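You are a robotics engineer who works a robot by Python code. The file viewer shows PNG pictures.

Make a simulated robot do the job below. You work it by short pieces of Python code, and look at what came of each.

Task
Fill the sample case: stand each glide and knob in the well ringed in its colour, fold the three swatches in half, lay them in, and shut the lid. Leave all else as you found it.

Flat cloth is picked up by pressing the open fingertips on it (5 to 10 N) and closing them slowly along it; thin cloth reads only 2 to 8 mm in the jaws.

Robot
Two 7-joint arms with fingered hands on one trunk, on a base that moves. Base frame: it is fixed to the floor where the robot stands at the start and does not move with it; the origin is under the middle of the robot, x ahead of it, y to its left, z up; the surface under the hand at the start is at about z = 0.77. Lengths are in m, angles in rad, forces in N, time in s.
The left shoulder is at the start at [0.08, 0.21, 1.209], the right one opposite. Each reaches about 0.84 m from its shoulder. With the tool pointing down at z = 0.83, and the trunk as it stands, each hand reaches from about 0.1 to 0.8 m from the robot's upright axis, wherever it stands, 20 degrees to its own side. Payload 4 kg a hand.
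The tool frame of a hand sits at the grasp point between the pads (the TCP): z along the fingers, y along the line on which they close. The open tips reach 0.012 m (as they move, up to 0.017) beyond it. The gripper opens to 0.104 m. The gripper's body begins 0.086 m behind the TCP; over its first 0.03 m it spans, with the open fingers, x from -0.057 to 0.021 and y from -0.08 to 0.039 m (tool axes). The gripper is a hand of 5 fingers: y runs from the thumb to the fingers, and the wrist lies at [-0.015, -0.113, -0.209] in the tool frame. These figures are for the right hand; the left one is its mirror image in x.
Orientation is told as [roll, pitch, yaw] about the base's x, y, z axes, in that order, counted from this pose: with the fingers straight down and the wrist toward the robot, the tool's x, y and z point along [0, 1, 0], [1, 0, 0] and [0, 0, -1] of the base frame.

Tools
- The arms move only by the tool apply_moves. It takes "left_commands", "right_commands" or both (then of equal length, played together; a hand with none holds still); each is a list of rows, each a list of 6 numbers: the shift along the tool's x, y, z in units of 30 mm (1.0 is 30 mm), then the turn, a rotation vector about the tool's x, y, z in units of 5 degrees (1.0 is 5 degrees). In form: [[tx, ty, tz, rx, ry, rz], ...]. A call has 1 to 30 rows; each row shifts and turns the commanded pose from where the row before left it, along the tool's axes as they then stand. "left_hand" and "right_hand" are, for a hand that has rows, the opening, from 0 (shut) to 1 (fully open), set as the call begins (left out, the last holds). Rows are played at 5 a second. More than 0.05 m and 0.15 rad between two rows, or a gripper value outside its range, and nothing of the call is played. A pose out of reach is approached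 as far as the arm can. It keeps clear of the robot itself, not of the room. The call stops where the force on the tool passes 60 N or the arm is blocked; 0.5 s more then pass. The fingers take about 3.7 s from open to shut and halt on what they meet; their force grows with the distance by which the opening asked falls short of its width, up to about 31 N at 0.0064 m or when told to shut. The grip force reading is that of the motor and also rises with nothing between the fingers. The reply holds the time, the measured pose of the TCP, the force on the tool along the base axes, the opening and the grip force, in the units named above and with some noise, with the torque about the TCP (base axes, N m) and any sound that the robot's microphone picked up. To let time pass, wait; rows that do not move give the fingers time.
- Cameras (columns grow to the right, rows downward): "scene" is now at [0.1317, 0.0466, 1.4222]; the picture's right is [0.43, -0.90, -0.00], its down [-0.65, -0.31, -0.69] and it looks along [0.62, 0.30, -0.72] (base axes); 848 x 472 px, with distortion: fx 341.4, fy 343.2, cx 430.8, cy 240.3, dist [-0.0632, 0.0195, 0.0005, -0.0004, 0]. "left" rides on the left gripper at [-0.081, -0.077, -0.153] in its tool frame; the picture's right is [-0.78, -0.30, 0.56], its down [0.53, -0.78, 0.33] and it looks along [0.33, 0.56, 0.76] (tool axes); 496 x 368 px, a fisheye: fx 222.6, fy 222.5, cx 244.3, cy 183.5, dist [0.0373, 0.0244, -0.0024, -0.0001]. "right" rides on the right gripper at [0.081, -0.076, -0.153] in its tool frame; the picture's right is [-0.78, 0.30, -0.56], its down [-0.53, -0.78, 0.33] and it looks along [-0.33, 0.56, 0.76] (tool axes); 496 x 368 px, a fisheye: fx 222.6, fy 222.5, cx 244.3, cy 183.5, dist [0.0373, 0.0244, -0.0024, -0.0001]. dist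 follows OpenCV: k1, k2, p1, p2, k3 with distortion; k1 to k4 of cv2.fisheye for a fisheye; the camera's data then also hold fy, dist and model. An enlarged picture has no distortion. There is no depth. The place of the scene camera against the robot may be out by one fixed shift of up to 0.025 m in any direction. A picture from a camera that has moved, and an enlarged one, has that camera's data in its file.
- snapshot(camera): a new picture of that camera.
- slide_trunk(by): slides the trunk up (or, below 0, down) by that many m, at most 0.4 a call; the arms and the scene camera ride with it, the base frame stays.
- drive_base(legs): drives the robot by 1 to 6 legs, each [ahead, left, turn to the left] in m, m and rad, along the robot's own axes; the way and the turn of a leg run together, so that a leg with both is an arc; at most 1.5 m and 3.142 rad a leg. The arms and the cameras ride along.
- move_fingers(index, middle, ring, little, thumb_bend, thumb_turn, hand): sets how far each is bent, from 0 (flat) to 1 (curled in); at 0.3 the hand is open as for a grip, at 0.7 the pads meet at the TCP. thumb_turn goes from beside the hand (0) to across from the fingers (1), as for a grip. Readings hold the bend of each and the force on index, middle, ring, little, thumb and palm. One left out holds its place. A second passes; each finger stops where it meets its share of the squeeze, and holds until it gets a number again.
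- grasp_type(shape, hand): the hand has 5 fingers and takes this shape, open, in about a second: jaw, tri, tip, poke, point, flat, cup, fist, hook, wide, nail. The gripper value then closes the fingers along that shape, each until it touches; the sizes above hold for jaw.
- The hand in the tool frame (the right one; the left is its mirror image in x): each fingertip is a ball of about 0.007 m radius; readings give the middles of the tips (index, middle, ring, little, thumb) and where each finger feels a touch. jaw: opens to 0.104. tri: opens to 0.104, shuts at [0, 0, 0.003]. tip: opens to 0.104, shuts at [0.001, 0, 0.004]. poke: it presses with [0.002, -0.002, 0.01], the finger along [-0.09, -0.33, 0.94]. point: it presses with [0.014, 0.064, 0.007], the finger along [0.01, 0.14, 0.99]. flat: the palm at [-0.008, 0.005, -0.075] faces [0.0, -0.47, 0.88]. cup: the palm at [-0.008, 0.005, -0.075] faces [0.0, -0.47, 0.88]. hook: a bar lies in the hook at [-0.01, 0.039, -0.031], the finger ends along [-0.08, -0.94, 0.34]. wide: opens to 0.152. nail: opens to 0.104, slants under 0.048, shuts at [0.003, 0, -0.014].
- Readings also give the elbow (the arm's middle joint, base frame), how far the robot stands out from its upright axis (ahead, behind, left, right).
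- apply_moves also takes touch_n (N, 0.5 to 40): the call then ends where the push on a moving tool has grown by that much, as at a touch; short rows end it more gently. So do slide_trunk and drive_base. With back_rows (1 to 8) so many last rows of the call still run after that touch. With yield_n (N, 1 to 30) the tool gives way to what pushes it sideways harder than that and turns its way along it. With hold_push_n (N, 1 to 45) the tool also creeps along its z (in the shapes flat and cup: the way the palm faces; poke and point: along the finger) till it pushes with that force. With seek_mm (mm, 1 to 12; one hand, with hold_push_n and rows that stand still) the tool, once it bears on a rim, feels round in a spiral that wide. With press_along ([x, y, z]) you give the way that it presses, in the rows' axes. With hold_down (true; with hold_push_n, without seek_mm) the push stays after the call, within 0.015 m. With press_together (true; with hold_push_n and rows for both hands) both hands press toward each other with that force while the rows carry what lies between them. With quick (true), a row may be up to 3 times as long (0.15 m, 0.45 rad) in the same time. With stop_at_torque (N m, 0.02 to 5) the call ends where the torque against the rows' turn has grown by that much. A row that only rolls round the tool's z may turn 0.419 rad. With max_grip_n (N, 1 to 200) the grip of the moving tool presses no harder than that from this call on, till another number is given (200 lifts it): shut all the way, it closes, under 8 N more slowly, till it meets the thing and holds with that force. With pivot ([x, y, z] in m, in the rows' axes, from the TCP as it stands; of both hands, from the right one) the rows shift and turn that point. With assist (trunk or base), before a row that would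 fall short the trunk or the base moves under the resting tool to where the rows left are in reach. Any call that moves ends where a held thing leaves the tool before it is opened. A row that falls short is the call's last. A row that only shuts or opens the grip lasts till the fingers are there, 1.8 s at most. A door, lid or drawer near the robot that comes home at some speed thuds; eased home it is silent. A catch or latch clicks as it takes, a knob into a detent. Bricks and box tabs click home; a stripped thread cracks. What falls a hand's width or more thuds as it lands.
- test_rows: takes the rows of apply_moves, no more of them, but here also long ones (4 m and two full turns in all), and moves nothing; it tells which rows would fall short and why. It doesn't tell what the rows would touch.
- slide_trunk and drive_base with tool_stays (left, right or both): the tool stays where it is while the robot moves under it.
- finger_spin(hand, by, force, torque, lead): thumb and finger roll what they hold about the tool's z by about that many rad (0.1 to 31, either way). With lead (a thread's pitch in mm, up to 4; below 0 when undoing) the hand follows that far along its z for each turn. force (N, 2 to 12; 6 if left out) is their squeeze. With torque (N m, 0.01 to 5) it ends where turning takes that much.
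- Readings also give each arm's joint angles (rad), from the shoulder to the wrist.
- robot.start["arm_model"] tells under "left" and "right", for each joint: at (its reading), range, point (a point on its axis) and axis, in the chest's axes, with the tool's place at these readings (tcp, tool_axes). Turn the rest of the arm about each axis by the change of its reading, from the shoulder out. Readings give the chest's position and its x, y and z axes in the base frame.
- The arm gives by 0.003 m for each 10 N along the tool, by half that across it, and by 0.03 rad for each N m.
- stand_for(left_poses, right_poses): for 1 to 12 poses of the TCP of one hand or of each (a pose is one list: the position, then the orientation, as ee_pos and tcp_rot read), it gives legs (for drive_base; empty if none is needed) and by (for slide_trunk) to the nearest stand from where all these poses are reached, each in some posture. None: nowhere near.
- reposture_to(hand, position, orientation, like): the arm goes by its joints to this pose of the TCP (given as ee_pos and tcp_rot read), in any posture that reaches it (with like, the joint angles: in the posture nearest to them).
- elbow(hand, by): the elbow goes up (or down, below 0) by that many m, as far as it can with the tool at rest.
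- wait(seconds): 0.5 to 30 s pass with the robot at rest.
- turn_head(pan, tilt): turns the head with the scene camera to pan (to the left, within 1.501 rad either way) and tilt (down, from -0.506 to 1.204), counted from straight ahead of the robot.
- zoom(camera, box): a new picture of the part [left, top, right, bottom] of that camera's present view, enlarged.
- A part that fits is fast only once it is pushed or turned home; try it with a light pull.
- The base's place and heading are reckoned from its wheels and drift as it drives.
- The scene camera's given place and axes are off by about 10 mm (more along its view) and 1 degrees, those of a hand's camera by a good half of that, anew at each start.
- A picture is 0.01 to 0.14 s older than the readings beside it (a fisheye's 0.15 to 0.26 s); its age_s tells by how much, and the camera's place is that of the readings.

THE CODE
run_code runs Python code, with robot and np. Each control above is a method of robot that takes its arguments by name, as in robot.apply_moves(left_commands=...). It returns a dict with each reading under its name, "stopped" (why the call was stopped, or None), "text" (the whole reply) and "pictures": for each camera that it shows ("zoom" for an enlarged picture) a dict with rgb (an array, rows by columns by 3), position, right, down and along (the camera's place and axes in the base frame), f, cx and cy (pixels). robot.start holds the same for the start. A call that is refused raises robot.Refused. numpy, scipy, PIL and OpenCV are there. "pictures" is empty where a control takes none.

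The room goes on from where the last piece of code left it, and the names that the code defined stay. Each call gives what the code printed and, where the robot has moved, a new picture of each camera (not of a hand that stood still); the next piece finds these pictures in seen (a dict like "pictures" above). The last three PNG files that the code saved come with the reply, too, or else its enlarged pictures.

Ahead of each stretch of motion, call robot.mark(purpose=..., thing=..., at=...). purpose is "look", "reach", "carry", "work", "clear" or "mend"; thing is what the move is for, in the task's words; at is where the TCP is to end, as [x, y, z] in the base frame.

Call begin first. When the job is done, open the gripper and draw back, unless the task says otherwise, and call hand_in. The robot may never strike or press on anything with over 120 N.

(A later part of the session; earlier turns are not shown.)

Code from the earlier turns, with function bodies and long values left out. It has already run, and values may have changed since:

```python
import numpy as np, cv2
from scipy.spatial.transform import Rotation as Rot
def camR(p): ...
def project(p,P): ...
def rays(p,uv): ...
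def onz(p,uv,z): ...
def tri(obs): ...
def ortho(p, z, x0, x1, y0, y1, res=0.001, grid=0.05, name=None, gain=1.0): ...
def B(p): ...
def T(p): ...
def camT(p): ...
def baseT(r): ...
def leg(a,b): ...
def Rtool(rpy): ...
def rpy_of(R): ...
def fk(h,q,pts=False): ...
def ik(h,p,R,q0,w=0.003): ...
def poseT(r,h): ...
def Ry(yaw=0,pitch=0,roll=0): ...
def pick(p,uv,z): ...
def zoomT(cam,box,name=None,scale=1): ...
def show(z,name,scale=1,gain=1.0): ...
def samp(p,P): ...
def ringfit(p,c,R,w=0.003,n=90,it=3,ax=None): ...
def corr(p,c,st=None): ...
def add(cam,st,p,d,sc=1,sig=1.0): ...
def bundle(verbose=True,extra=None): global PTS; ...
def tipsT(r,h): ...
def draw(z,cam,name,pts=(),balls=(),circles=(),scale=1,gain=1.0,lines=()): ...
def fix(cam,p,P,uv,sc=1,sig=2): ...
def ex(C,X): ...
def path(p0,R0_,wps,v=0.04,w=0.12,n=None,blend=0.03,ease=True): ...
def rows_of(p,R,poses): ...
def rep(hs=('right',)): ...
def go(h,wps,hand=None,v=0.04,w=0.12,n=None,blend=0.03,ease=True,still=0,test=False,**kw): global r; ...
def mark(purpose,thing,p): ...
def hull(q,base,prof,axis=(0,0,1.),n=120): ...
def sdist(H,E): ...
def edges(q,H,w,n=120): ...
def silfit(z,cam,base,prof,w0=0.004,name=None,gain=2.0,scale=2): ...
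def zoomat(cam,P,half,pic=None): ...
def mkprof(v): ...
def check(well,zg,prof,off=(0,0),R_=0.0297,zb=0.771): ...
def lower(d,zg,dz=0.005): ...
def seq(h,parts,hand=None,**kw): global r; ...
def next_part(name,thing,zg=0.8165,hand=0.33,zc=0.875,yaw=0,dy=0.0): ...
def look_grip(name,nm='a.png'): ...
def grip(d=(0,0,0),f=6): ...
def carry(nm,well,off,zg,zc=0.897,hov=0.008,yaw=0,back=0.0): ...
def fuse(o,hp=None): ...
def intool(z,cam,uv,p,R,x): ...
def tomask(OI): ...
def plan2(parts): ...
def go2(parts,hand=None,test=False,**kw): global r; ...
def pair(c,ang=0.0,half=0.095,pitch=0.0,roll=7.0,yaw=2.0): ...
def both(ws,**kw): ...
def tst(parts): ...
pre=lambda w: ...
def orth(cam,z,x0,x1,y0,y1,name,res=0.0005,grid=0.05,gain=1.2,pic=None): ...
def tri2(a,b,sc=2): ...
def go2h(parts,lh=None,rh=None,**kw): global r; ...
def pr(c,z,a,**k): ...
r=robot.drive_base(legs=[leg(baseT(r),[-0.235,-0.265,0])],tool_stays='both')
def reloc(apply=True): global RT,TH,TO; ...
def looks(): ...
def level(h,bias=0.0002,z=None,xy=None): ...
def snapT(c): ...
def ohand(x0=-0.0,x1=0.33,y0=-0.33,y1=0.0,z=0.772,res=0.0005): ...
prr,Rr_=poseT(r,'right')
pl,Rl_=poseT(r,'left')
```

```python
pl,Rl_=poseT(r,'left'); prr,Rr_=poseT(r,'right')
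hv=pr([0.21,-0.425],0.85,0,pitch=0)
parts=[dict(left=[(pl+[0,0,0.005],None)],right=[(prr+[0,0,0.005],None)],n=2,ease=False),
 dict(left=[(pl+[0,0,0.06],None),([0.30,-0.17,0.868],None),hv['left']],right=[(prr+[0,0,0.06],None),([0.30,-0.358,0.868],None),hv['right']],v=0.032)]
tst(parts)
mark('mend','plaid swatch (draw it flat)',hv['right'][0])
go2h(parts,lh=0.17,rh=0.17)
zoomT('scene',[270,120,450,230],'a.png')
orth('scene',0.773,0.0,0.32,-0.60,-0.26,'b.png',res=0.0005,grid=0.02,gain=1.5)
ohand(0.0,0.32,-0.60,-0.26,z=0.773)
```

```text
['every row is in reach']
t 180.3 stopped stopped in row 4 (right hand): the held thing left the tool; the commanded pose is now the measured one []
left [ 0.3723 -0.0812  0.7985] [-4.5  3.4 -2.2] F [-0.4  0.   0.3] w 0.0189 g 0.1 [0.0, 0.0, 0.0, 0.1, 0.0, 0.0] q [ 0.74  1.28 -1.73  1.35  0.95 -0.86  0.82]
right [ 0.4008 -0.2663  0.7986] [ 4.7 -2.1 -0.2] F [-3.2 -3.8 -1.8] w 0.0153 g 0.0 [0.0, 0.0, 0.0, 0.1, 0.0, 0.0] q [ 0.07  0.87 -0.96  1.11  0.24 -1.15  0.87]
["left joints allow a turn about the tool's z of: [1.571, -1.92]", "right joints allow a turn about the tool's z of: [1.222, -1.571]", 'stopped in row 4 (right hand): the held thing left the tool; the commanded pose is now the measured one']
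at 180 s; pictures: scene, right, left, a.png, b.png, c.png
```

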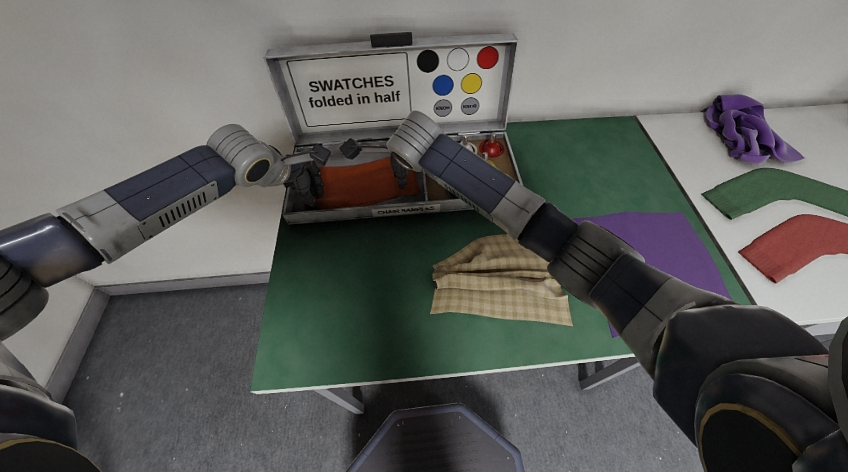

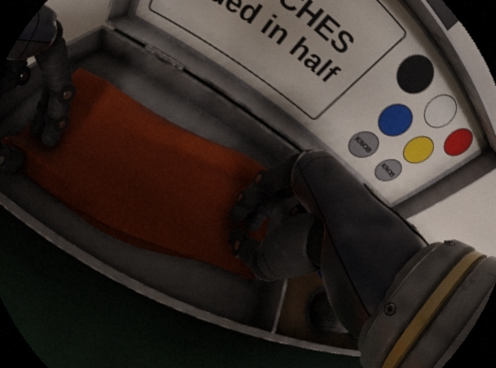

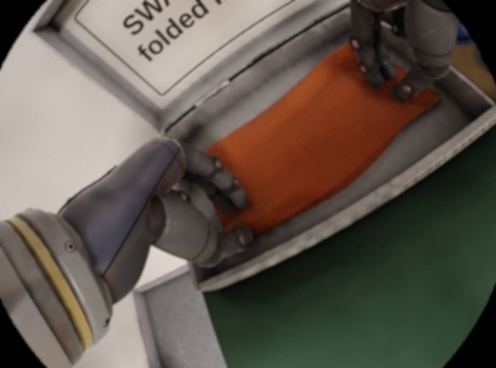

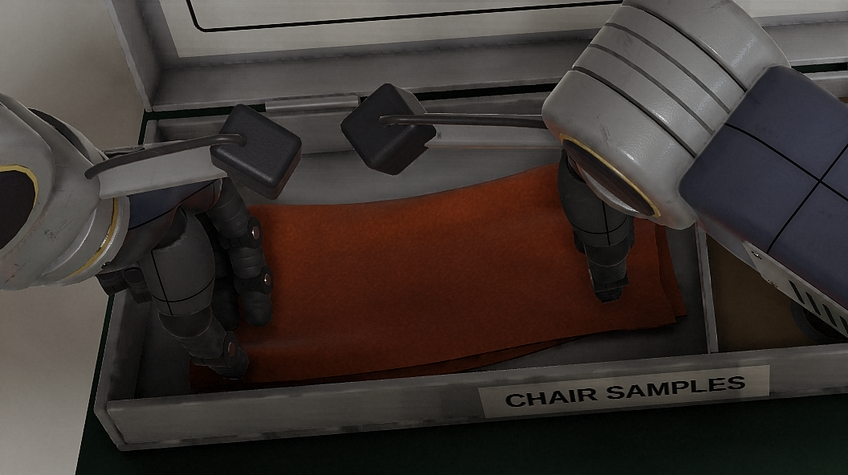

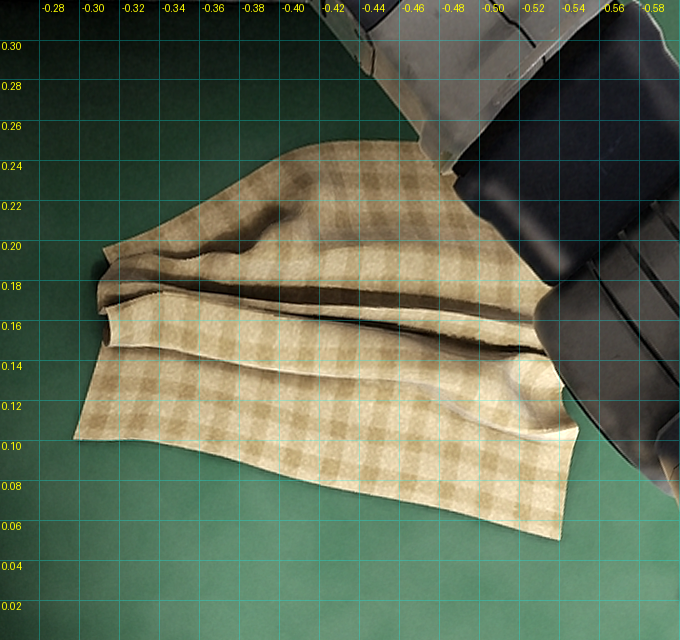

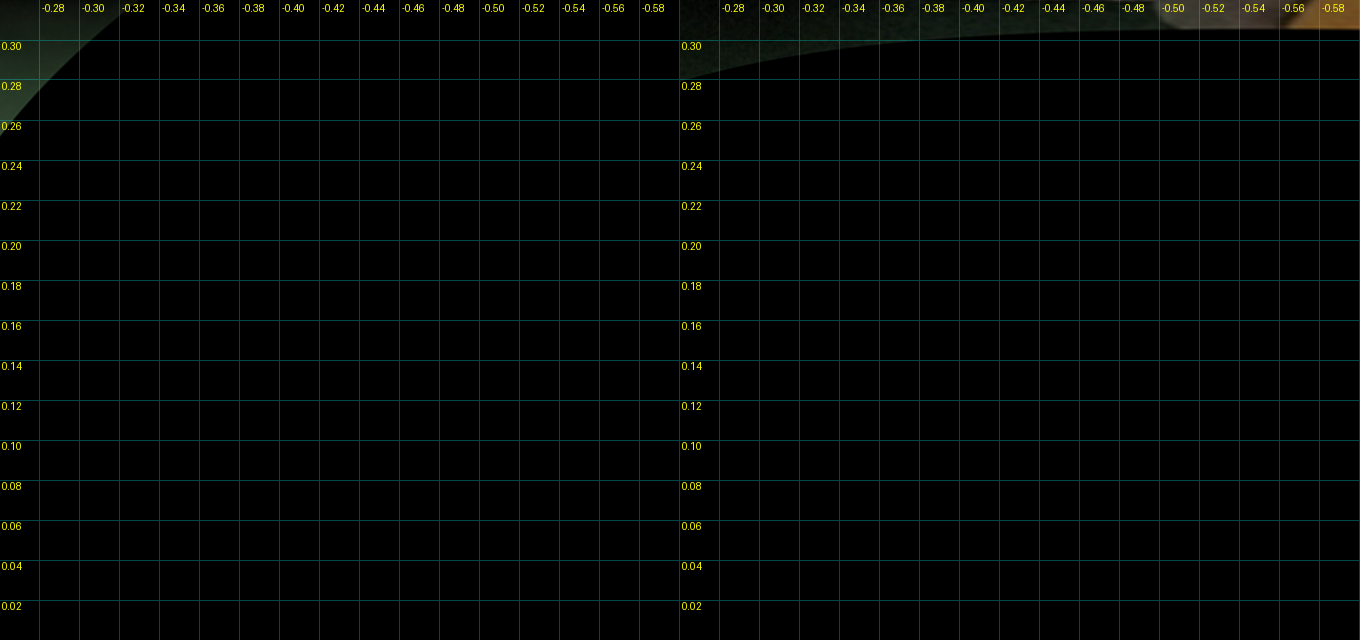

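```python
pl,Rl_=poseT(r,'left'); prr,Rr_=poseT(r,'right')
def two(L,Rr,z,pitch=0,ang=0,roll=4.5):
    w=pair([0,0,0],ang,roll=roll,yaw=1,pitch=pitch); return {'left':(np.array([*L,z]),w['left'][1]),'right':(np.array([*Rr,z]),w['right'][1])}
for pit in (0,10,20):
    a=two([0.113,-0.325],[0.071,-0.512],0.83,pit*0.5,-10); b=two([0.113,-0.325],[0.071,-0.512],0.785,pit*0.5,-10); c=two([0.02,-0.322],[0.016,-0.5137],0.785,pit,-2)
    print(pit); tst([dict(left=[(pl+[0,0,0.06],None),([0.29,-0.16,0.868],None),a['left']],right=[(prr+[0,0,0.06],None),([0.29,-0.35,0.868],None),a['right']],n=12,ease=False),both([b],n=2),both([c],n=6,ease=False)])
```

```text
0
['every row is in reach']
10
['every row is in reach']
20
['every row is in reach']
at 180 s; pictures: scene
```

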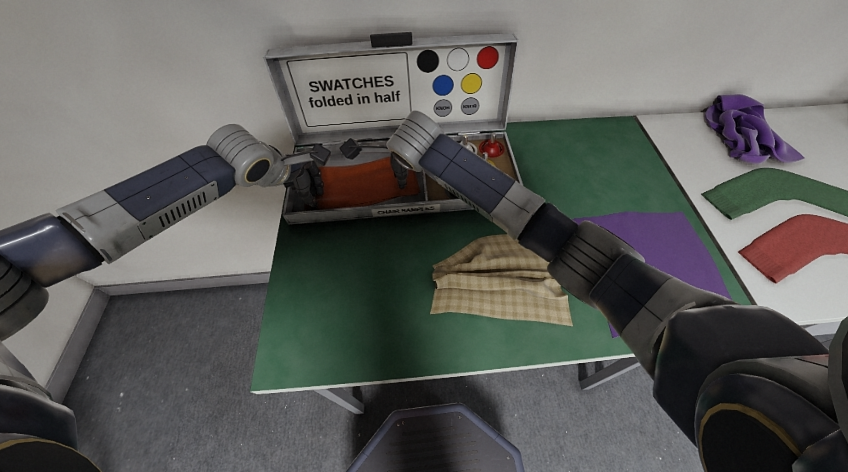

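```python
a=two([0.112,-0.325],[0.070,-0.512],0.83,0,-10); b=two([0.112,-0.325],[0.070,-0.512],0.7845,0,-10)
mark('mend','plaid swatch (draw it flat)',b['right'][0])
go2h([dict(left=[(pl+[0,0,0.06],None),([0.29,-0.16,0.868],None),a['left'],b['left']],right=[(prr+[0,0,0.06],None),([0.29,-0.35,0.868],None),a['right'],b['right']],v=0.034,blend=0.02)],lh=0.08,rh=0.08)
assert r['stopped'] is None and 'out of reach' not in r['text']
go2h([5],hold_push_n=5)
print(tipsT(r,'left')[[0,1,4]],tipsT(r,'right')[[0,1,4]])
zl=poseT(r,'left')[0][2]; zr=poseT(r,'right')[0][2]
if max(zl,zr)<0.7855:
    c=two([0.016,-0.322],[0.013,-0.5137],0.783,0,-2); c['left'][0][2]=zl; c['right'][0][2]=zr
    go2h([both([c],n=12)],hold_push_n=5)
orth('scene',0.773,-0.03,0.32,-0.60,-0.26,'b.png',res=0.0005,grid=0.02,gain=1.5)
ohand(-0.03,0.32,-0.60,-0.26,z=0.773)
```

```text
t 186.4 stopped None []
left [ 0.1119 -0.326   0.7848] [ -4.4   0.2 -10.8] F [-0.3  0.4  0.7] w 0.0063 g 0.0 [0.0, 0.1, 0.0, 0.0, 0.0, 0.0] q [ 0.18  1.08 -1.93  1.93  0.33 -1.47  1.78]
right [ 0.0701 -0.5116  0.7842] [ 4.4  0.  -9.2] F [-0.   0.7 -1.1] w 0.0074 g 0.1 [0.0, 0.1, 0.0, 0.0, 0.0, 0.1] q [ 0.37 -0.58  0.02  2.34  0.22 -1.14 -0.22]
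["left joints allow a turn about the tool's z of: [6.283, -1.571]", "right joints allow a turn about the tool's z of: [0.0, -1.222]"]
t 187.7 stopped None []
left [ 0.1121 -0.3262  0.7829] [ -4.4  -0.1 -10.8] F [1.1 0.9 5.3] w 0.0067 g 0.1 [0.0, 0.0, 0.0, 0.0, 0.0, 0.0] q [ 0.18  1.08 -1.94  1.92  0.32 -1.47  1.79]
right [ 0.071  -0.5114  0.782 ] [ 4.2 -0.5 -9.2] F [1.1 0.3 7. ] w 0.0076 g 0.0 [0.0, 0.1, 0.0, 0.0, 0.1, 0.0] q [ 0.36 -0.59  0.02  2.33  0.22 -1.12 -0.22]
["left joints allow a turn about the tool's z of: [6.283, -1.571]", "right joints allow a turn about the tool's z of: [0.0, -1.222]"]
[[ 0.1206 -0.3371  0.7802]
 [ 0.1251 -0.3196  0.7791]
 [ 0.1    -0.3232  0.7785]] [[ 0.0831 -0.5042  0.7789]
 [ 0.0807 -0.5205  0.7789]
 [ 0.0595 -0.5094  0.7793]]
t 190.6 stopped None []
left [ 0.0185 -0.3228  0.7831] [-4.4 -0.3 -3.3] F [ 3.4 -0.3  4.1] w 0.0078 g 0.0 [0.0, 0.0, 0.0, 0.0, 0.0, 0.1] q [ 0.    0.86 -1.96  2.04  0.16 -1.86  2.02]
right [ 0.0168 -0.5145  0.7831] [ 5.  -0.3 -1. ] F [ 3.4 -0.8  5.4] w 0.0084 g 0.0 [0.1, 0.1, 0.1, 0.0, 0.1, 0.0] q [ 0.3  -0.81  0.27  2.39  0.58 -1.06 -0.53]
["left joints allow a turn about the tool's z of: [4.712, -0.175]", "right joints allow a turn about the tool's z of: [0.0, -3.142]", 'the right forearm leant on something, up to 26 N']
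at 191 s; pictures: scene, right, left, b.png, c.png
```

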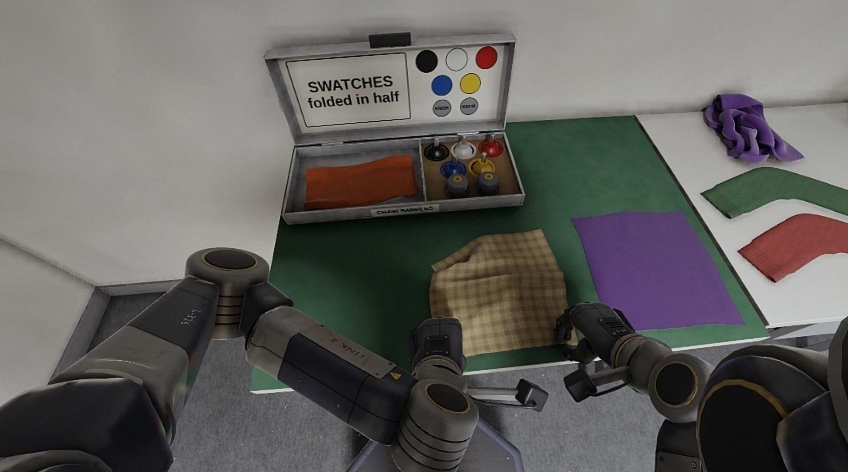

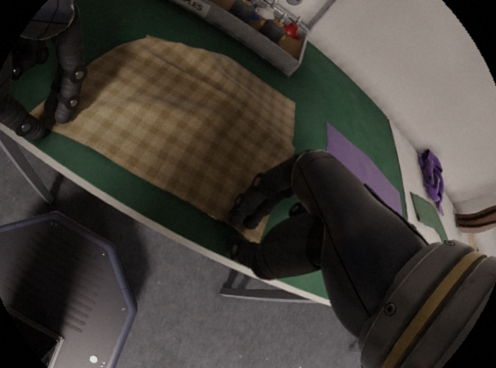

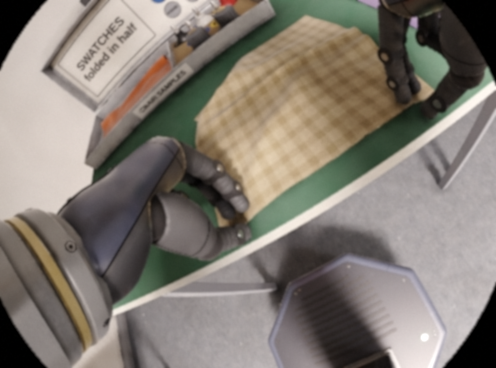

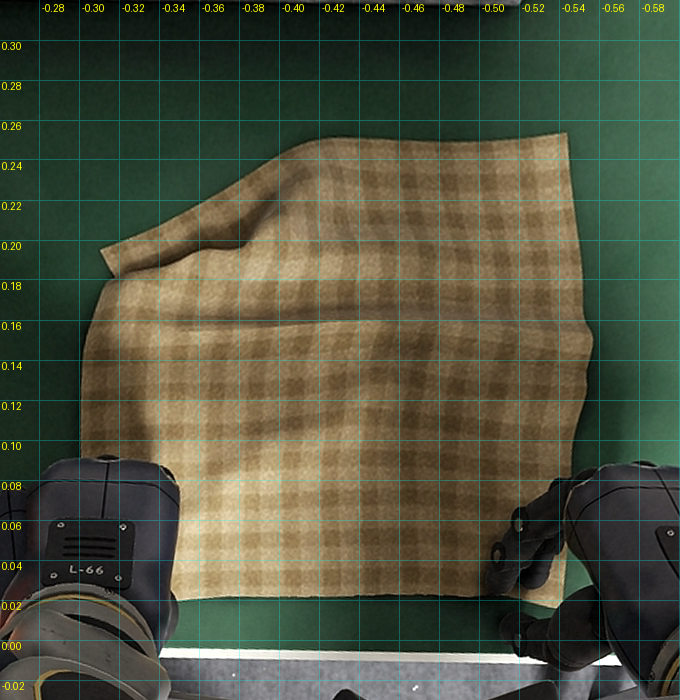

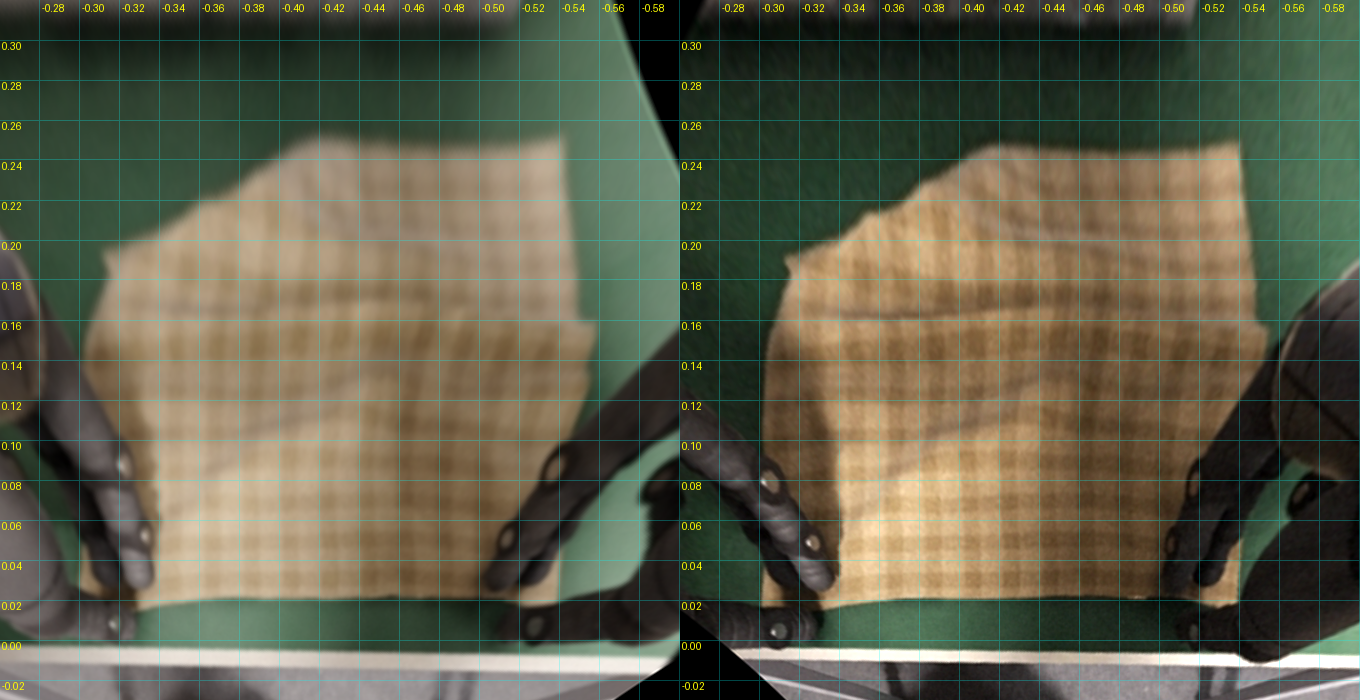

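```python
print(r['text'])
for h in('left','right'):
    p_,R_,P_=fk(h,np.array(r[h+'_joint angles']),True); print(h,'\n',P_.round(3),p_.round(3))
print(T(r['right_elbow']),T(r['chest position']))
zoomT('scene',[560,280,848,472],'a.png');
```

```text
clock: 190.6
left_ee_pos: [0.5825, -0.343, 0.7831]
left_tcp_rot: [-0.077, -0.005, 1.045]
left_wrist_force: [1.8, 2.9, 4.1]
left_ft_torque: [0.13, 0.21, -0.14]
left_width: 0.0078
left_grip_force: 0.0
left_shape: tri
left_bend: [0.68, 0.67, 0.95, 0.96, 0.67, 1.0]
left_finger forces: [0.0, 0.0, 0.0, 0.0, 0.0, 0.1]
left_fingertips: [[-0.0089, 0.0104, 0.0034], [0.0092, 0.0106, 0.0043], [0.0237, -0.0065, -0.0557], [0.0371, -0.0079, -0.0618], [0.0004, -0.0133, 0.0033]]
left_joint angles: [0.003, 0.86, -1.957, 2.035, 0.161, -1.855, 2.023]
left_elbow: [0.3599, -0.16, 0.965]
right_ee_pos: [0.7528, -0.431, 0.7831]
right_tcp_rot: [0.087, -0.005, 1.086]
right_wrist_force: [2.3, 2.7, 5.4]
right_ft_torque: [0.65, -0.06, 0.08]
right_width: 0.0084
right_grip_force: 0.0
right_shape: tri
right_bend: [0.66, 0.64, 0.95, 0.96, 0.67, 1.0]
right_finger forces: [0.1, 0.1, 0.1, 0.0, 0.1, 0.0]
right_fingertips: [[0.0088, 0.0107, 0.0038], [-0.0076, 0.0142, 0.0033], [-0.0252, -0.0067, -0.0554], [-0.0377, -0.0083, -0.063], [0.0, -0.0117, 0.0026]]
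right_joint angles: [0.295, -0.808, 0.271, 2.391, 0.581, -1.056, -0.527]
right_elbow: [0.486, -0.728, 0.962]
left joints allow a turn about the tool's z of: [4.712, -0.175]
right joints allow a turn about the tool's z of: [0.0, -3.142]
the right forearm leant on something, up to 26 N
trunk travel left (down, up): [-0.53, 0.31]
robot x, y, heading: [0.4282, -0.5428, 1.105]
stands out: [0.39, 0.27, 0.3, 0.32]
chest position: [0.4282, -0.5408, 1.1551]
chest axes: [[0.448, 0.8941, -0.0022], [-0.894, 0.448, 0.0021], [0.0029, 0.001, 1.0]]
head pan, tilt: [-0.099, 0.998]
left 
 [[ 0.076  0.21   0.07 ]
 [ 0.077  0.21   0.   ]
 [ 0.145  0.211 -0.058]
 [ 0.309  0.23  -0.189]
 [ 0.244  0.158 -0.171]
 [ 0.131 -0.011 -0.164]
 [ 0.173 -0.018 -0.22 ]] [ 0.244 -0.05  -0.371]
right 
 [[ 0.076 -0.21   0.07 ]
 [ 0.077 -0.21   0.   ]
 [ 0.015 -0.191 -0.062]
 [-0.142 -0.138 -0.194]
 [-0.055 -0.178 -0.171]
 [ 0.126 -0.272 -0.164]
 [ 0.169 -0.268 -0.219]] [ 0.242 -0.242 -0.37 ]
[-0.3686 -0.4103  0.962 ] [-0.2276 -0.2743  1.1551]
at 191 s; pictures: a.png
```

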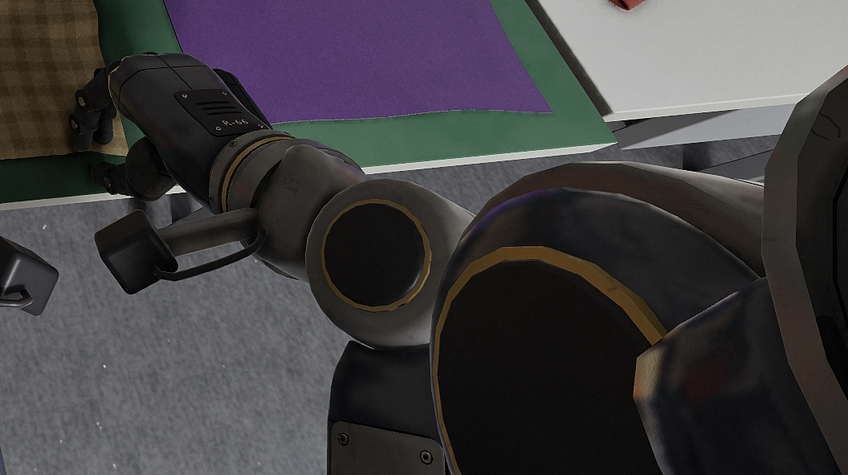

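```python
mark('mend','right elbow (clear of the trunk)',poseT(r,'right')[0])
r=robot.elbow(hand='right',by=0.09); rep(('right',))
print(fk('right',np.array(r['right_joint angles']),True)[2].round(3))
```

```text
t 192.4 stopped None []
right [ 0.0142 -0.5128  0.7819] [ 5.  -0.1 -0.9] F [ 1.4 -3.1  6.5] w 0.0085 g 0.1 [0.1, 0.0, 0.1, 0.0, 0.0, 0.0] q [-0.68 -1.16  0.48  2.39  0.21 -0.68  0.53]
['the right forearm leant on something, up to 23 N']
[[ 0.076 -0.21   0.07 ]
 [ 0.077 -0.21   0.   ]
 [ 0.012 -0.261 -0.036]
 [-0.149 -0.379 -0.104]
 [-0.06  -0.338 -0.112]
 [ 0.125 -0.271 -0.165]
 [ 0.168 -0.267 -0.221]]
at 192 s; pictures: scene
```

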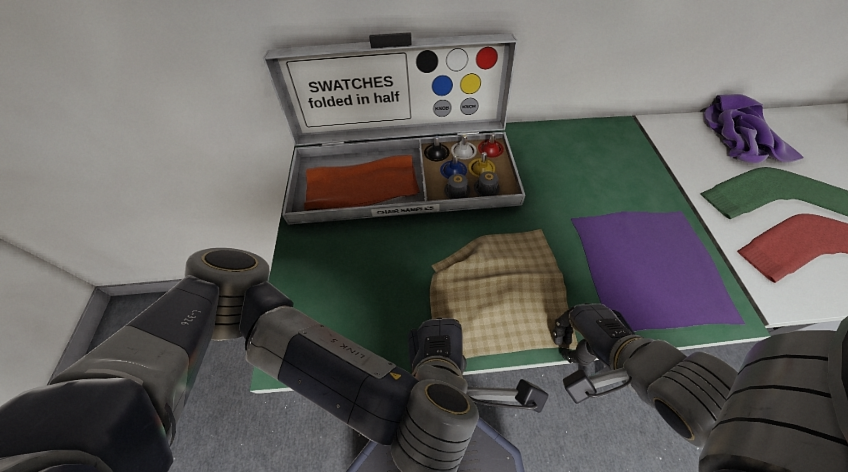

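```python
def sim(h,poses,q=None):
    q=np.array(r[h+'_joint angles']) if q is None else q
    c=T(r['chest position']); Rc=Rot.from_euler('z',baseT(r)[2]).as_matrix()
    for p_,R_ in poses:
        q,e=ik(h,Rc.T@(p_-c),Rc.T@R_,q,w=0.002); print(p_.round(3),q.round(2),'e',round(e,4),'elbow',fk(h,q,True)[2][3].round(2))
    return q
prr,Rr_=poseT(r,'right')
ps=path(prr,Rr_,[(prr+[0.01,0,0.04],None),([0.135,-0.515,0.825],Ry(1,-1.4,4)),([0.135,-0.515,0.785],None),([0.15,-0.51,0.92],None),([0.3,-0.27,0.91],None),([0.47,-0.267,0.795],None)],v=0.06,ease=False)
sim('right',ps);
```

```text
[ 0.043 -0.513  0.821] [-0.84 -1.08  0.71  2.46  0.37 -0.9   0.55] e 0.0 elbow [-0.11 -0.4  -0.13]
[ 0.1   -0.514  0.824] [-1.12 -0.92  0.97  2.35  0.45 -1.06  0.56] e 0.0 elbow [-0.05 -0.42 -0.17]
[ 0.135 -0.515  0.805] [-1.25 -0.84  1.05  2.22  0.44 -1.05  0.55] e 0.0 elbow [-0.01 -0.42 -0.19]
[ 0.14  -0.513  0.826] [-1.31 -0.85  1.15  2.25  0.49 -1.13  0.55] e 0.0 elbow [ 0.   -0.43 -0.19]
[ 0.146 -0.511  0.884] [-1.51 -0.93  1.44  2.33  0.67 -1.32  0.63] e 0.0 elbow [ 0.04 -0.45 -0.18]
[ 0.162 -0.491  0.918] [-1.75 -1.01  1.64  2.32  0.75 -1.46  0.77] e 0.0 elbow [ 0.1  -0.46 -0.16]
[ 0.192 -0.442  0.917] [-1.86 -1.    1.57  2.28  0.65 -1.36  0.87] e 0.0221 elbow [ 0.13 -0.46 -0.16]
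[ 0.223 -0.393  0.915] [-1.86 -0.47  1.57  2.25  0.26 -1.36  0.57] e 0.0537 elbow [ 0.1  -0.35 -0.27]
[ 0.254 -0.343  0.913] [-1.04  0.66  0.87  1.93 -0.49 -1.62 -0.1 ] e 0.0001 elbow [ 0.15 -0.05 -0.24]
[ 0.285 -0.294  0.911] [-1.05  0.75  0.81  1.73 -0.57 -1.53  0.  ] e 0.0 elbow [ 0.16 -0.03 -0.23]
[ 0.325 -0.27   0.893] [-0.99  0.81  0.79  1.53 -0.59 -1.4   0.06] e 0.0 elbow [ 0.18 -0.03 -0.22]
[ 0.373 -0.269  0.86 ] [-0.87  0.86  0.8   1.29 -0.58 -1.24  0.07] e 0.0 elbow [ 0.21 -0.03 -0.21]
[ 0.422 -0.268  0.828] [-0.74  0.93  0.78  1.01 -0.6  -1.07  0.1 ] e 0.0 elbow [ 0.24 -0.04 -0.19]
[ 0.47  -0.267  0.795] [-0.57  1.04  0.75  0.63 -0.67 -0.87  0.18] e 0.0 elbow [ 0.28 -0.06 -0.16]
at 192 s; pictures: none, as the robot has not moved
```

```python
qa_=sim('right',path(prr,Rr_,[(prr+[0.01,0,0.04],None),([0.09,-0.54,0.87],Ry(1,-1.4,4))],v=0.06,ease=False))
c=T(r['chest position']); Rc=Rot.from_euler('z',baseT(r)[2]).as_matrix()
for q0 in ([1.5,0.6,-1.5,2.2,0.7,-1.4,0.2],[1.3,0.4,-1.1,2.2,0.7,-1.6,0.0]):
    qb_,e=ik('right',Rc.T@(np.array([0.135,-0.52,0.86])-c),Rc.T@Ry(1,-1.4,4),np.array(q0)); print(qb_.round(2),e)
    for s_ in np.linspace(0,1,7):
        p_,R_,P_=fk('right',qa_+(qb_-qa_)*s_,True); print('  ',(Rc@p_+c).round(3),np.degrees(rpy_of(Rc@R_)).round(0),P_[3].round(2))
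```

```text
[ 0.029 -0.515  0.819] [-0.77 -1.14  0.66  2.47  0.36 -0.84  0.53] e 0.0 elbow [-0.13 -0.4  -0.11]
[ 0.058 -0.527  0.846] [-0.95 -1.13  0.92  2.48  0.55 -0.95  0.54] e 0.0 elbow [-0.1  -0.43 -0.12]
[ 0.09 -0.54  0.87] [-1.14 -1.14  1.18  2.43  0.74 -1.04  0.55] e 0.0 elbow [-0.06 -0.45 -0.12]
[ 1.86  0.71 -1.81  2.32  0.58 -1.34  0.38] 0.0001303115067205643
   [ 0.09 -0.54  0.87] [ 4. -1.  1.] [-0.06 -0.45 -0.12]
   [ 0.037 -0.444  0.822] [28. 11. -9.] [-0.12 -0.34 -0.19]
   [ 0.085 -0.347  0.875] [ 49.   8. -10.] [-0.09 -0.23 -0.25]
   [ 0.158 -0.322  0.965] [57. -7. -9.] [-0.   -0.19 -0.29]
   [ 0.2   -0.348  1.01 ] [ 47. -21.  -6.] [ 0.08 -0.23 -0.3 ]
   [ 0.205 -0.413  0.968] [ 24. -20.   2.] [ 0.08 -0.32 -0.28]
   [ 0.135 -0.52   0.86 ] [ 4. -1.  1.] [ 0.   -0.39 -0.22]
[ 1.34 -0.09 -0.91  2.32  0.27 -1.67 -0.33] 0.00012023639368093114
   [ 0.09 -0.54  0.87] [ 4. -1.  1.] [-0.06 -0.45 -0.12]
   [ 0.016 -0.521  0.807] [11. 11. -7.] [-0.12 -0.37 -0.16]
   [-0.006 -0.461  0.786] [20. 17. -8.] [-0.14 -0.27 -0.2 ]
   [ 0.025 -0.414  0.797] [27. 14. -6.] [-0.11 -0.19 -0.23]
   [ 0.079 -0.409  0.824] [27.  6. -4.] [-0.05 -0.14 -0.26]
   [ 0.123 -0.449  0.849] [18. -1. -2.] [ 0.01 -0.14 -0.29]
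   [ 0.135 -0.52   0.86 ] [ 4. -1.  1.] [ 0.05 -0.18 -0.3 ]
at 192 s; pictures: none, as the robot has not moved
```

```python
pl,Rl_=poseT(r,'left'); prr,Rr_=poseT(r,'right')
RLc=Ry(-3,-10,-3)
parts=[dict(left=[(pl+[0.002,0,0.045],None),([0.208,-0.338,0.83],RLc),([0.205,-0.338,0.7865],None)],right=[(prr+[0.002,0,0.045],None),([0.138,-0.53,0.825],Ry(1,-1.4,4))],v=0.028,blend=0.018)]
tst(parts)
mark('mend','plaid swatch (draw the far corner out)',[0.205,-0.338,0.785])
go2h(parts)
print(fk('right',np.array(r['right_joint angles']),True)[2][3], tipsT(r,'left')[[0,1,4]])
z=zoomat('left',poseT(r,'left')[0],0.07); show(z,'a.png',1.4,1.1)
ohand(-0.03,0.32,-0.60,-0.26,z=0.773)
```

```text
['every row is in reach']
t 195.6 stopped None []
left [ 0.2036 -0.3378  0.7854] [-3.2 -9.5 -2.9] F [0.6 1.1 2.5] w 0.0078 g 0.0 [0.0, 0.1, 0.0, 0.0, 0.1, 0.1] q [ 0.13  1.04 -1.82  1.69  0.18 -1.46  1.75]
right [ 0.1362 -0.5306  0.8198] [ 4.  -0.6  1. ] F [-0.6 -0.1 -1.8] w 0.0072 g 0.0 [0.0, 0.1, 0.0, 0.0, 0.0, 0.0] q [-1.04 -0.57  1.15  2.24  0.51 -1.26  0.18]
["left joints allow a turn about the tool's z of: [6.283, -1.745]", "right joints allow a turn about the tool's z of: [2.094, -1.92]"]
[-0.0239 -0.3466 -0.2477] [[ 0.2138 -0.3474  0.7843]
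 [ 0.2168 -0.3297  0.7834]
 [ 0.1923 -0.3381  0.7811]]
at 196 s; pictures: scene, right, left, a.png, c.png
```

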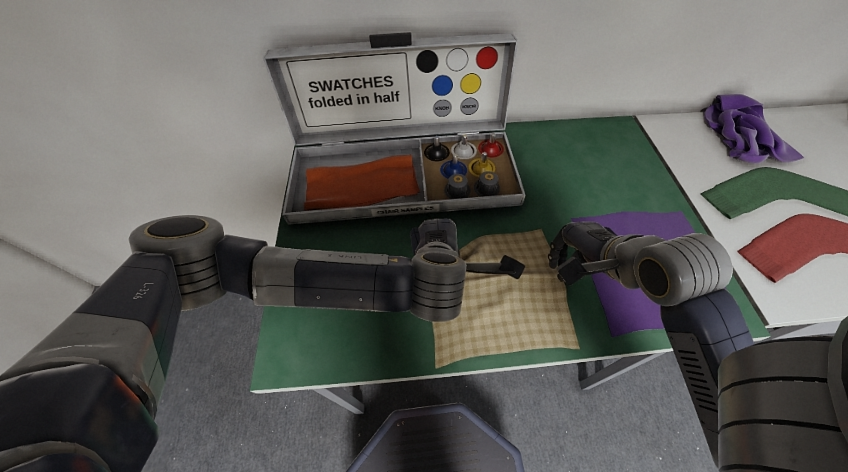

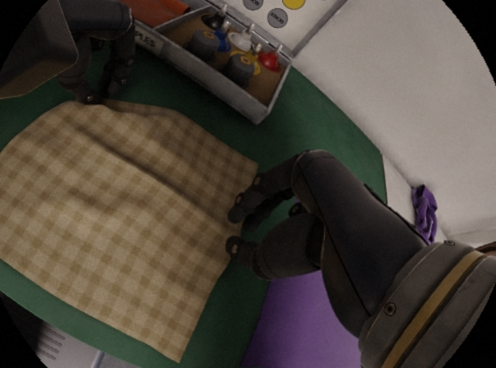

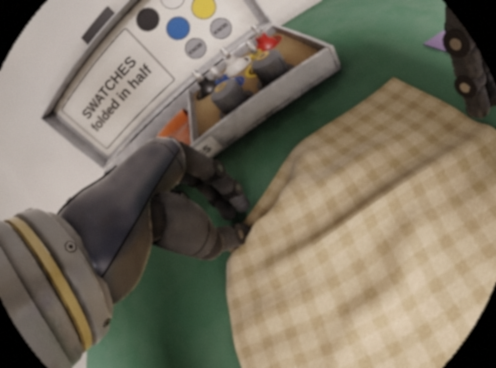

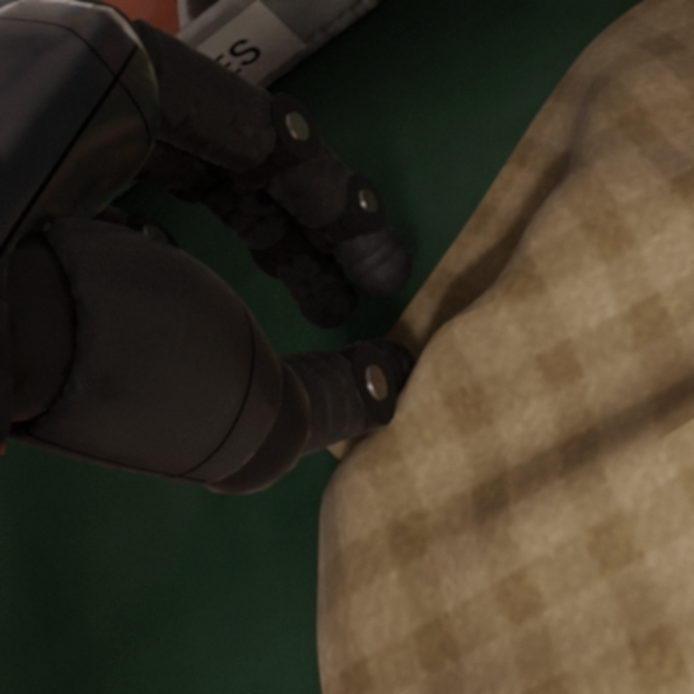

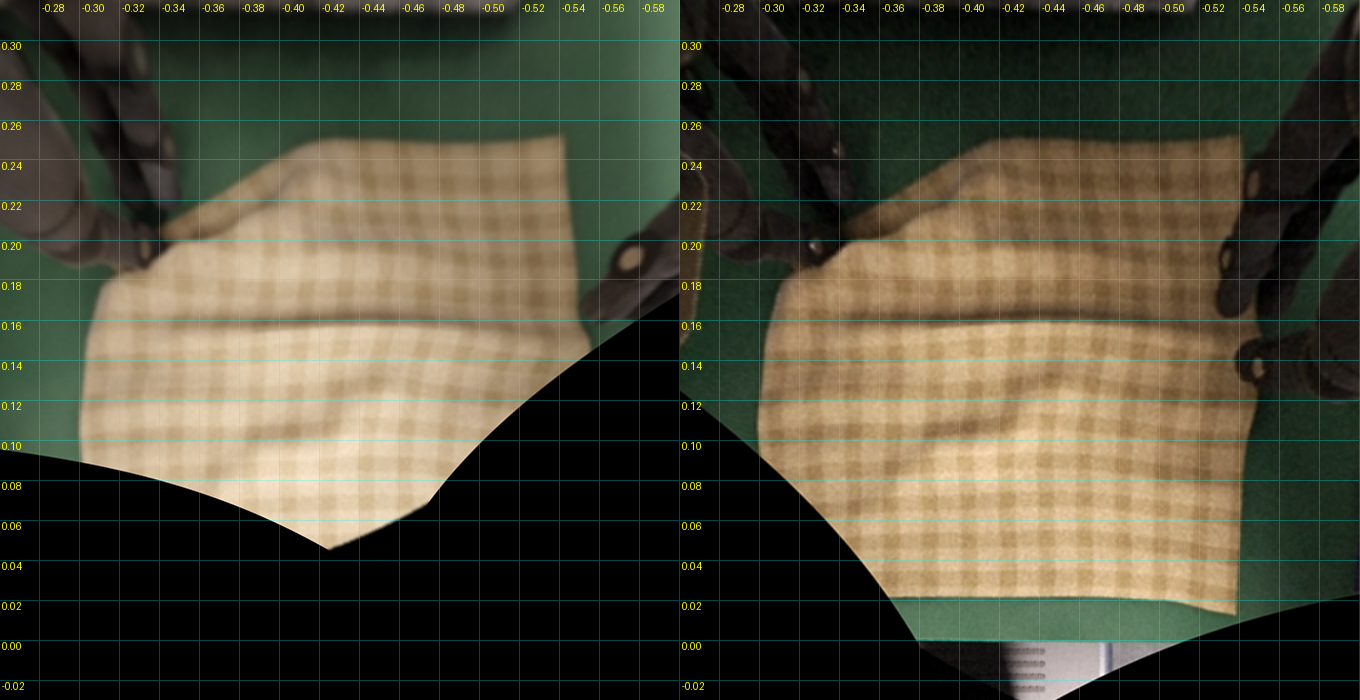

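```python
go('left',[(poseT(r,'left')[0]-[0,0,0.001],None)],n=1,still=4,hold_push_n=6)
pl,Rl_=poseT(r,'left')
mark('mend','plaid swatch (draw the far corner out)',pl+[0.074,0.003,0])
go('left',[(pl+[0.074,0.003,0],None)],n=11,hold_push_n=6)
orth('scene',0.773,-0.03,0.32,-0.60,-0.26,'b.png',res=0.0005,grid=0.02,gain=1.5)
ohand(-0.03,0.32,-0.60,-0.26,z=0.773)
```

```text
t 196.9 stopped None []
left [ 0.203  -0.3375  0.7847] [-3.2 -9.4 -2.9] F [-1.   0.5  7.4] w 0.0085 g 0.0 [0.0, 0.1, 0.0, 0.0, 0.1, 0.1] q [ 0.13  1.03 -1.82  1.69  0.18 -1.46  1.75]
["left joints allow a turn about the tool's z of: [6.283, -1.745]"]
t 199.6 stopped None []
left [ 0.2778 -0.3353  0.7838] [-3.2 -9.6 -2.9] F [-2.1 -0.2  2.4] w 0.0102 g 0.1 [0.0, 0.0, 0.1, 0.0, 3.8, 0.1] q [ 0.14  1.08 -1.74  1.49  0.25 -1.27  1.61]
["left joints allow a turn about the tool's z of: [1.222, -2.269]"]
at 200 s; pictures: scene, left, b.png, c.png
```

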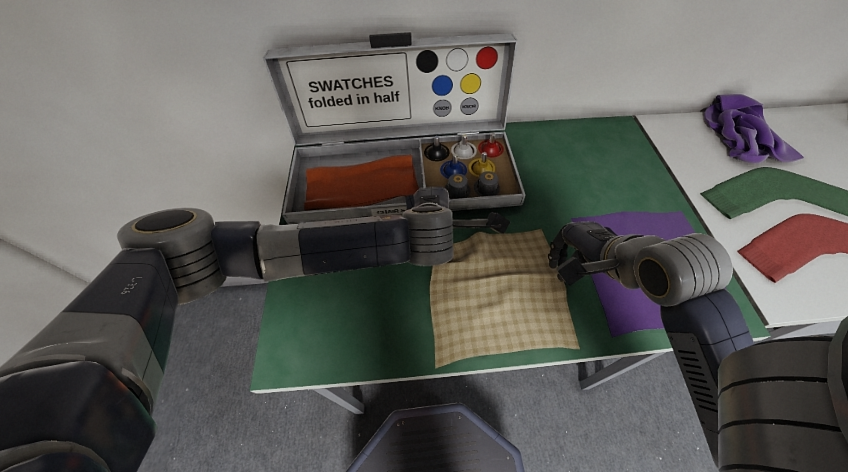

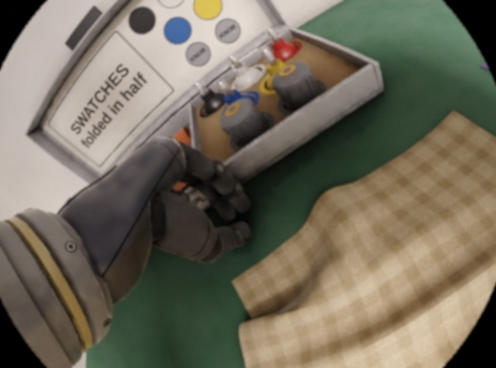

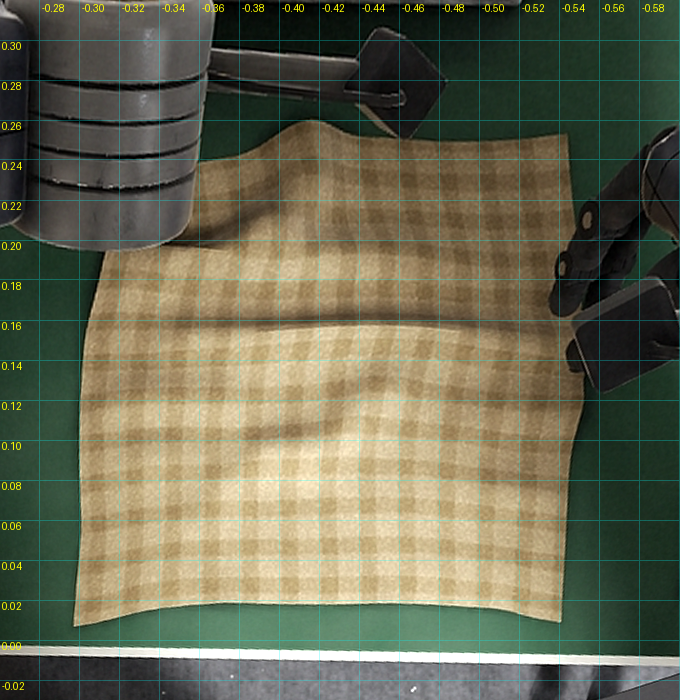

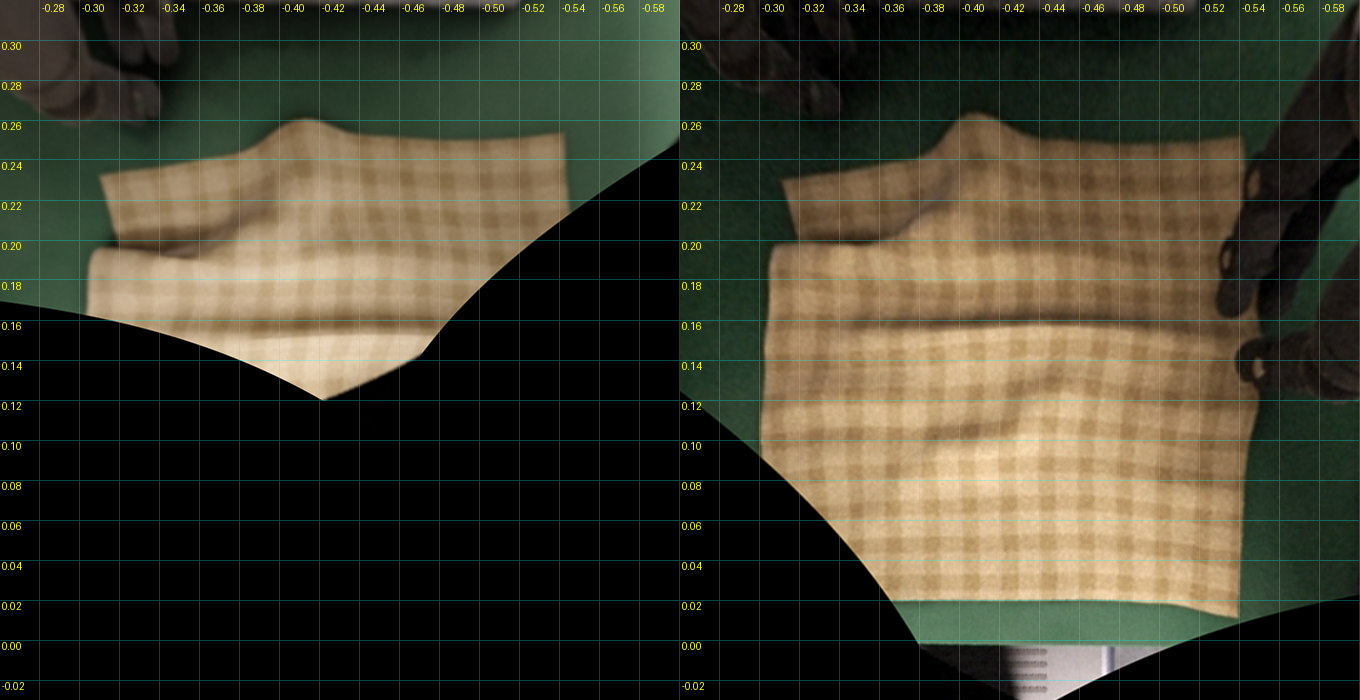

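```python
pl,Rl_=poseT(r,'left'); prr,Rr_=poseT(r,'right')
a=two([0.137,-0.329],[0.133,-0.517],0.825,-1.2,-1,roll=3.5); b=two([0.137,-0.329],[0.133,-0.517],0.7855,-1.2,-1,roll=3.5)
parts=[dict(left=[(pl+[-0.003,0,0.05],None),a['left']],right=[a['right']],v=0.028,blend=0.018),both([b],n=4)]
tst(parts)
mark('reach','plaid swatch',b['right'][0])
go2h(parts,lh=0.46,rh=0.46)
assert r['stopped'] is None and 'out of reach' not in r['text']
go2h([6],hold_push_n=9)
print(tipsT(r,'left')[[0,1,4]],tipsT(r,'right')[[0,1,4]],fk('right',np.array(r['right_joint angles']),True)[2][3])
ohand(-0.03,0.32,-0.60,-0.26,z=0.773)
```

```text
['every row is in reach']
t 203.4 stopped None []
left [ 0.1374 -0.3282  0.7835] [-3.3 -1.3 -2. ] F [-0.3 -0.7  1.2] w 0.0477 g 0.1 [0.1, 0.1, 0.0, 0.0, 0.1, 0.1] q [ 0.15  0.98 -1.81  1.83  0.27 -1.59  1.76]
right [ 0.1331 -0.517   0.7858] [ 3.5 -1.3  0.1] F [-0.1  0.5 -1.2] w 0.0455 g 0.0 [0.0, 0.0, 0.1, 0.0, 0.1, 0.0] q [-0.94 -0.6   0.92  2.19  0.37 -1.1   0.26]
["left joints allow a turn about the tool's z of: [1.571, -1.396]", "right joints allow a turn about the tool's z of: [1.571, -1.92]"]
t 205.1 stopped None []
left [ 0.1366 -0.3281  0.7829] [-3.4 -0.9 -2. ] F [-1.2 -0.5 10.5] w 0.048 g 0.1 [0.1, 0.1, 0.0, 0.1, 0.0, 0.1] q [ 0.15  0.97 -1.81  1.83  0.27 -1.58  1.76]
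right [ 0.133  -0.5164  0.7826] [ 3.5 -1.1  0.1] F [-1.5 -1.5  8.8] w 0.0465 g 0.1 [0.0, 0.0, 0.0, 0.1, 0.1, 0.1] q [-0.94 -0.6   0.91  2.17  0.37 -1.1   0.26]
["left joints allow a turn about the tool's z of: [1.571, -1.396]", "right joints allow a turn about the tool's z of: [1.571, -1.92]"]
[[ 0.1659 -0.3377  0.7791]
 [ 0.1683 -0.3216  0.7789]
 [ 0.1048 -0.3269  0.7791]] [[ 0.1644 -0.5068  0.7801]
 [ 0.1631 -0.5241  0.7784]
 [ 0.1009 -0.5173  0.7793]] [-0.0401 -0.3448 -0.2415]
at 205 s; pictures: scene, right, left, c.png
```

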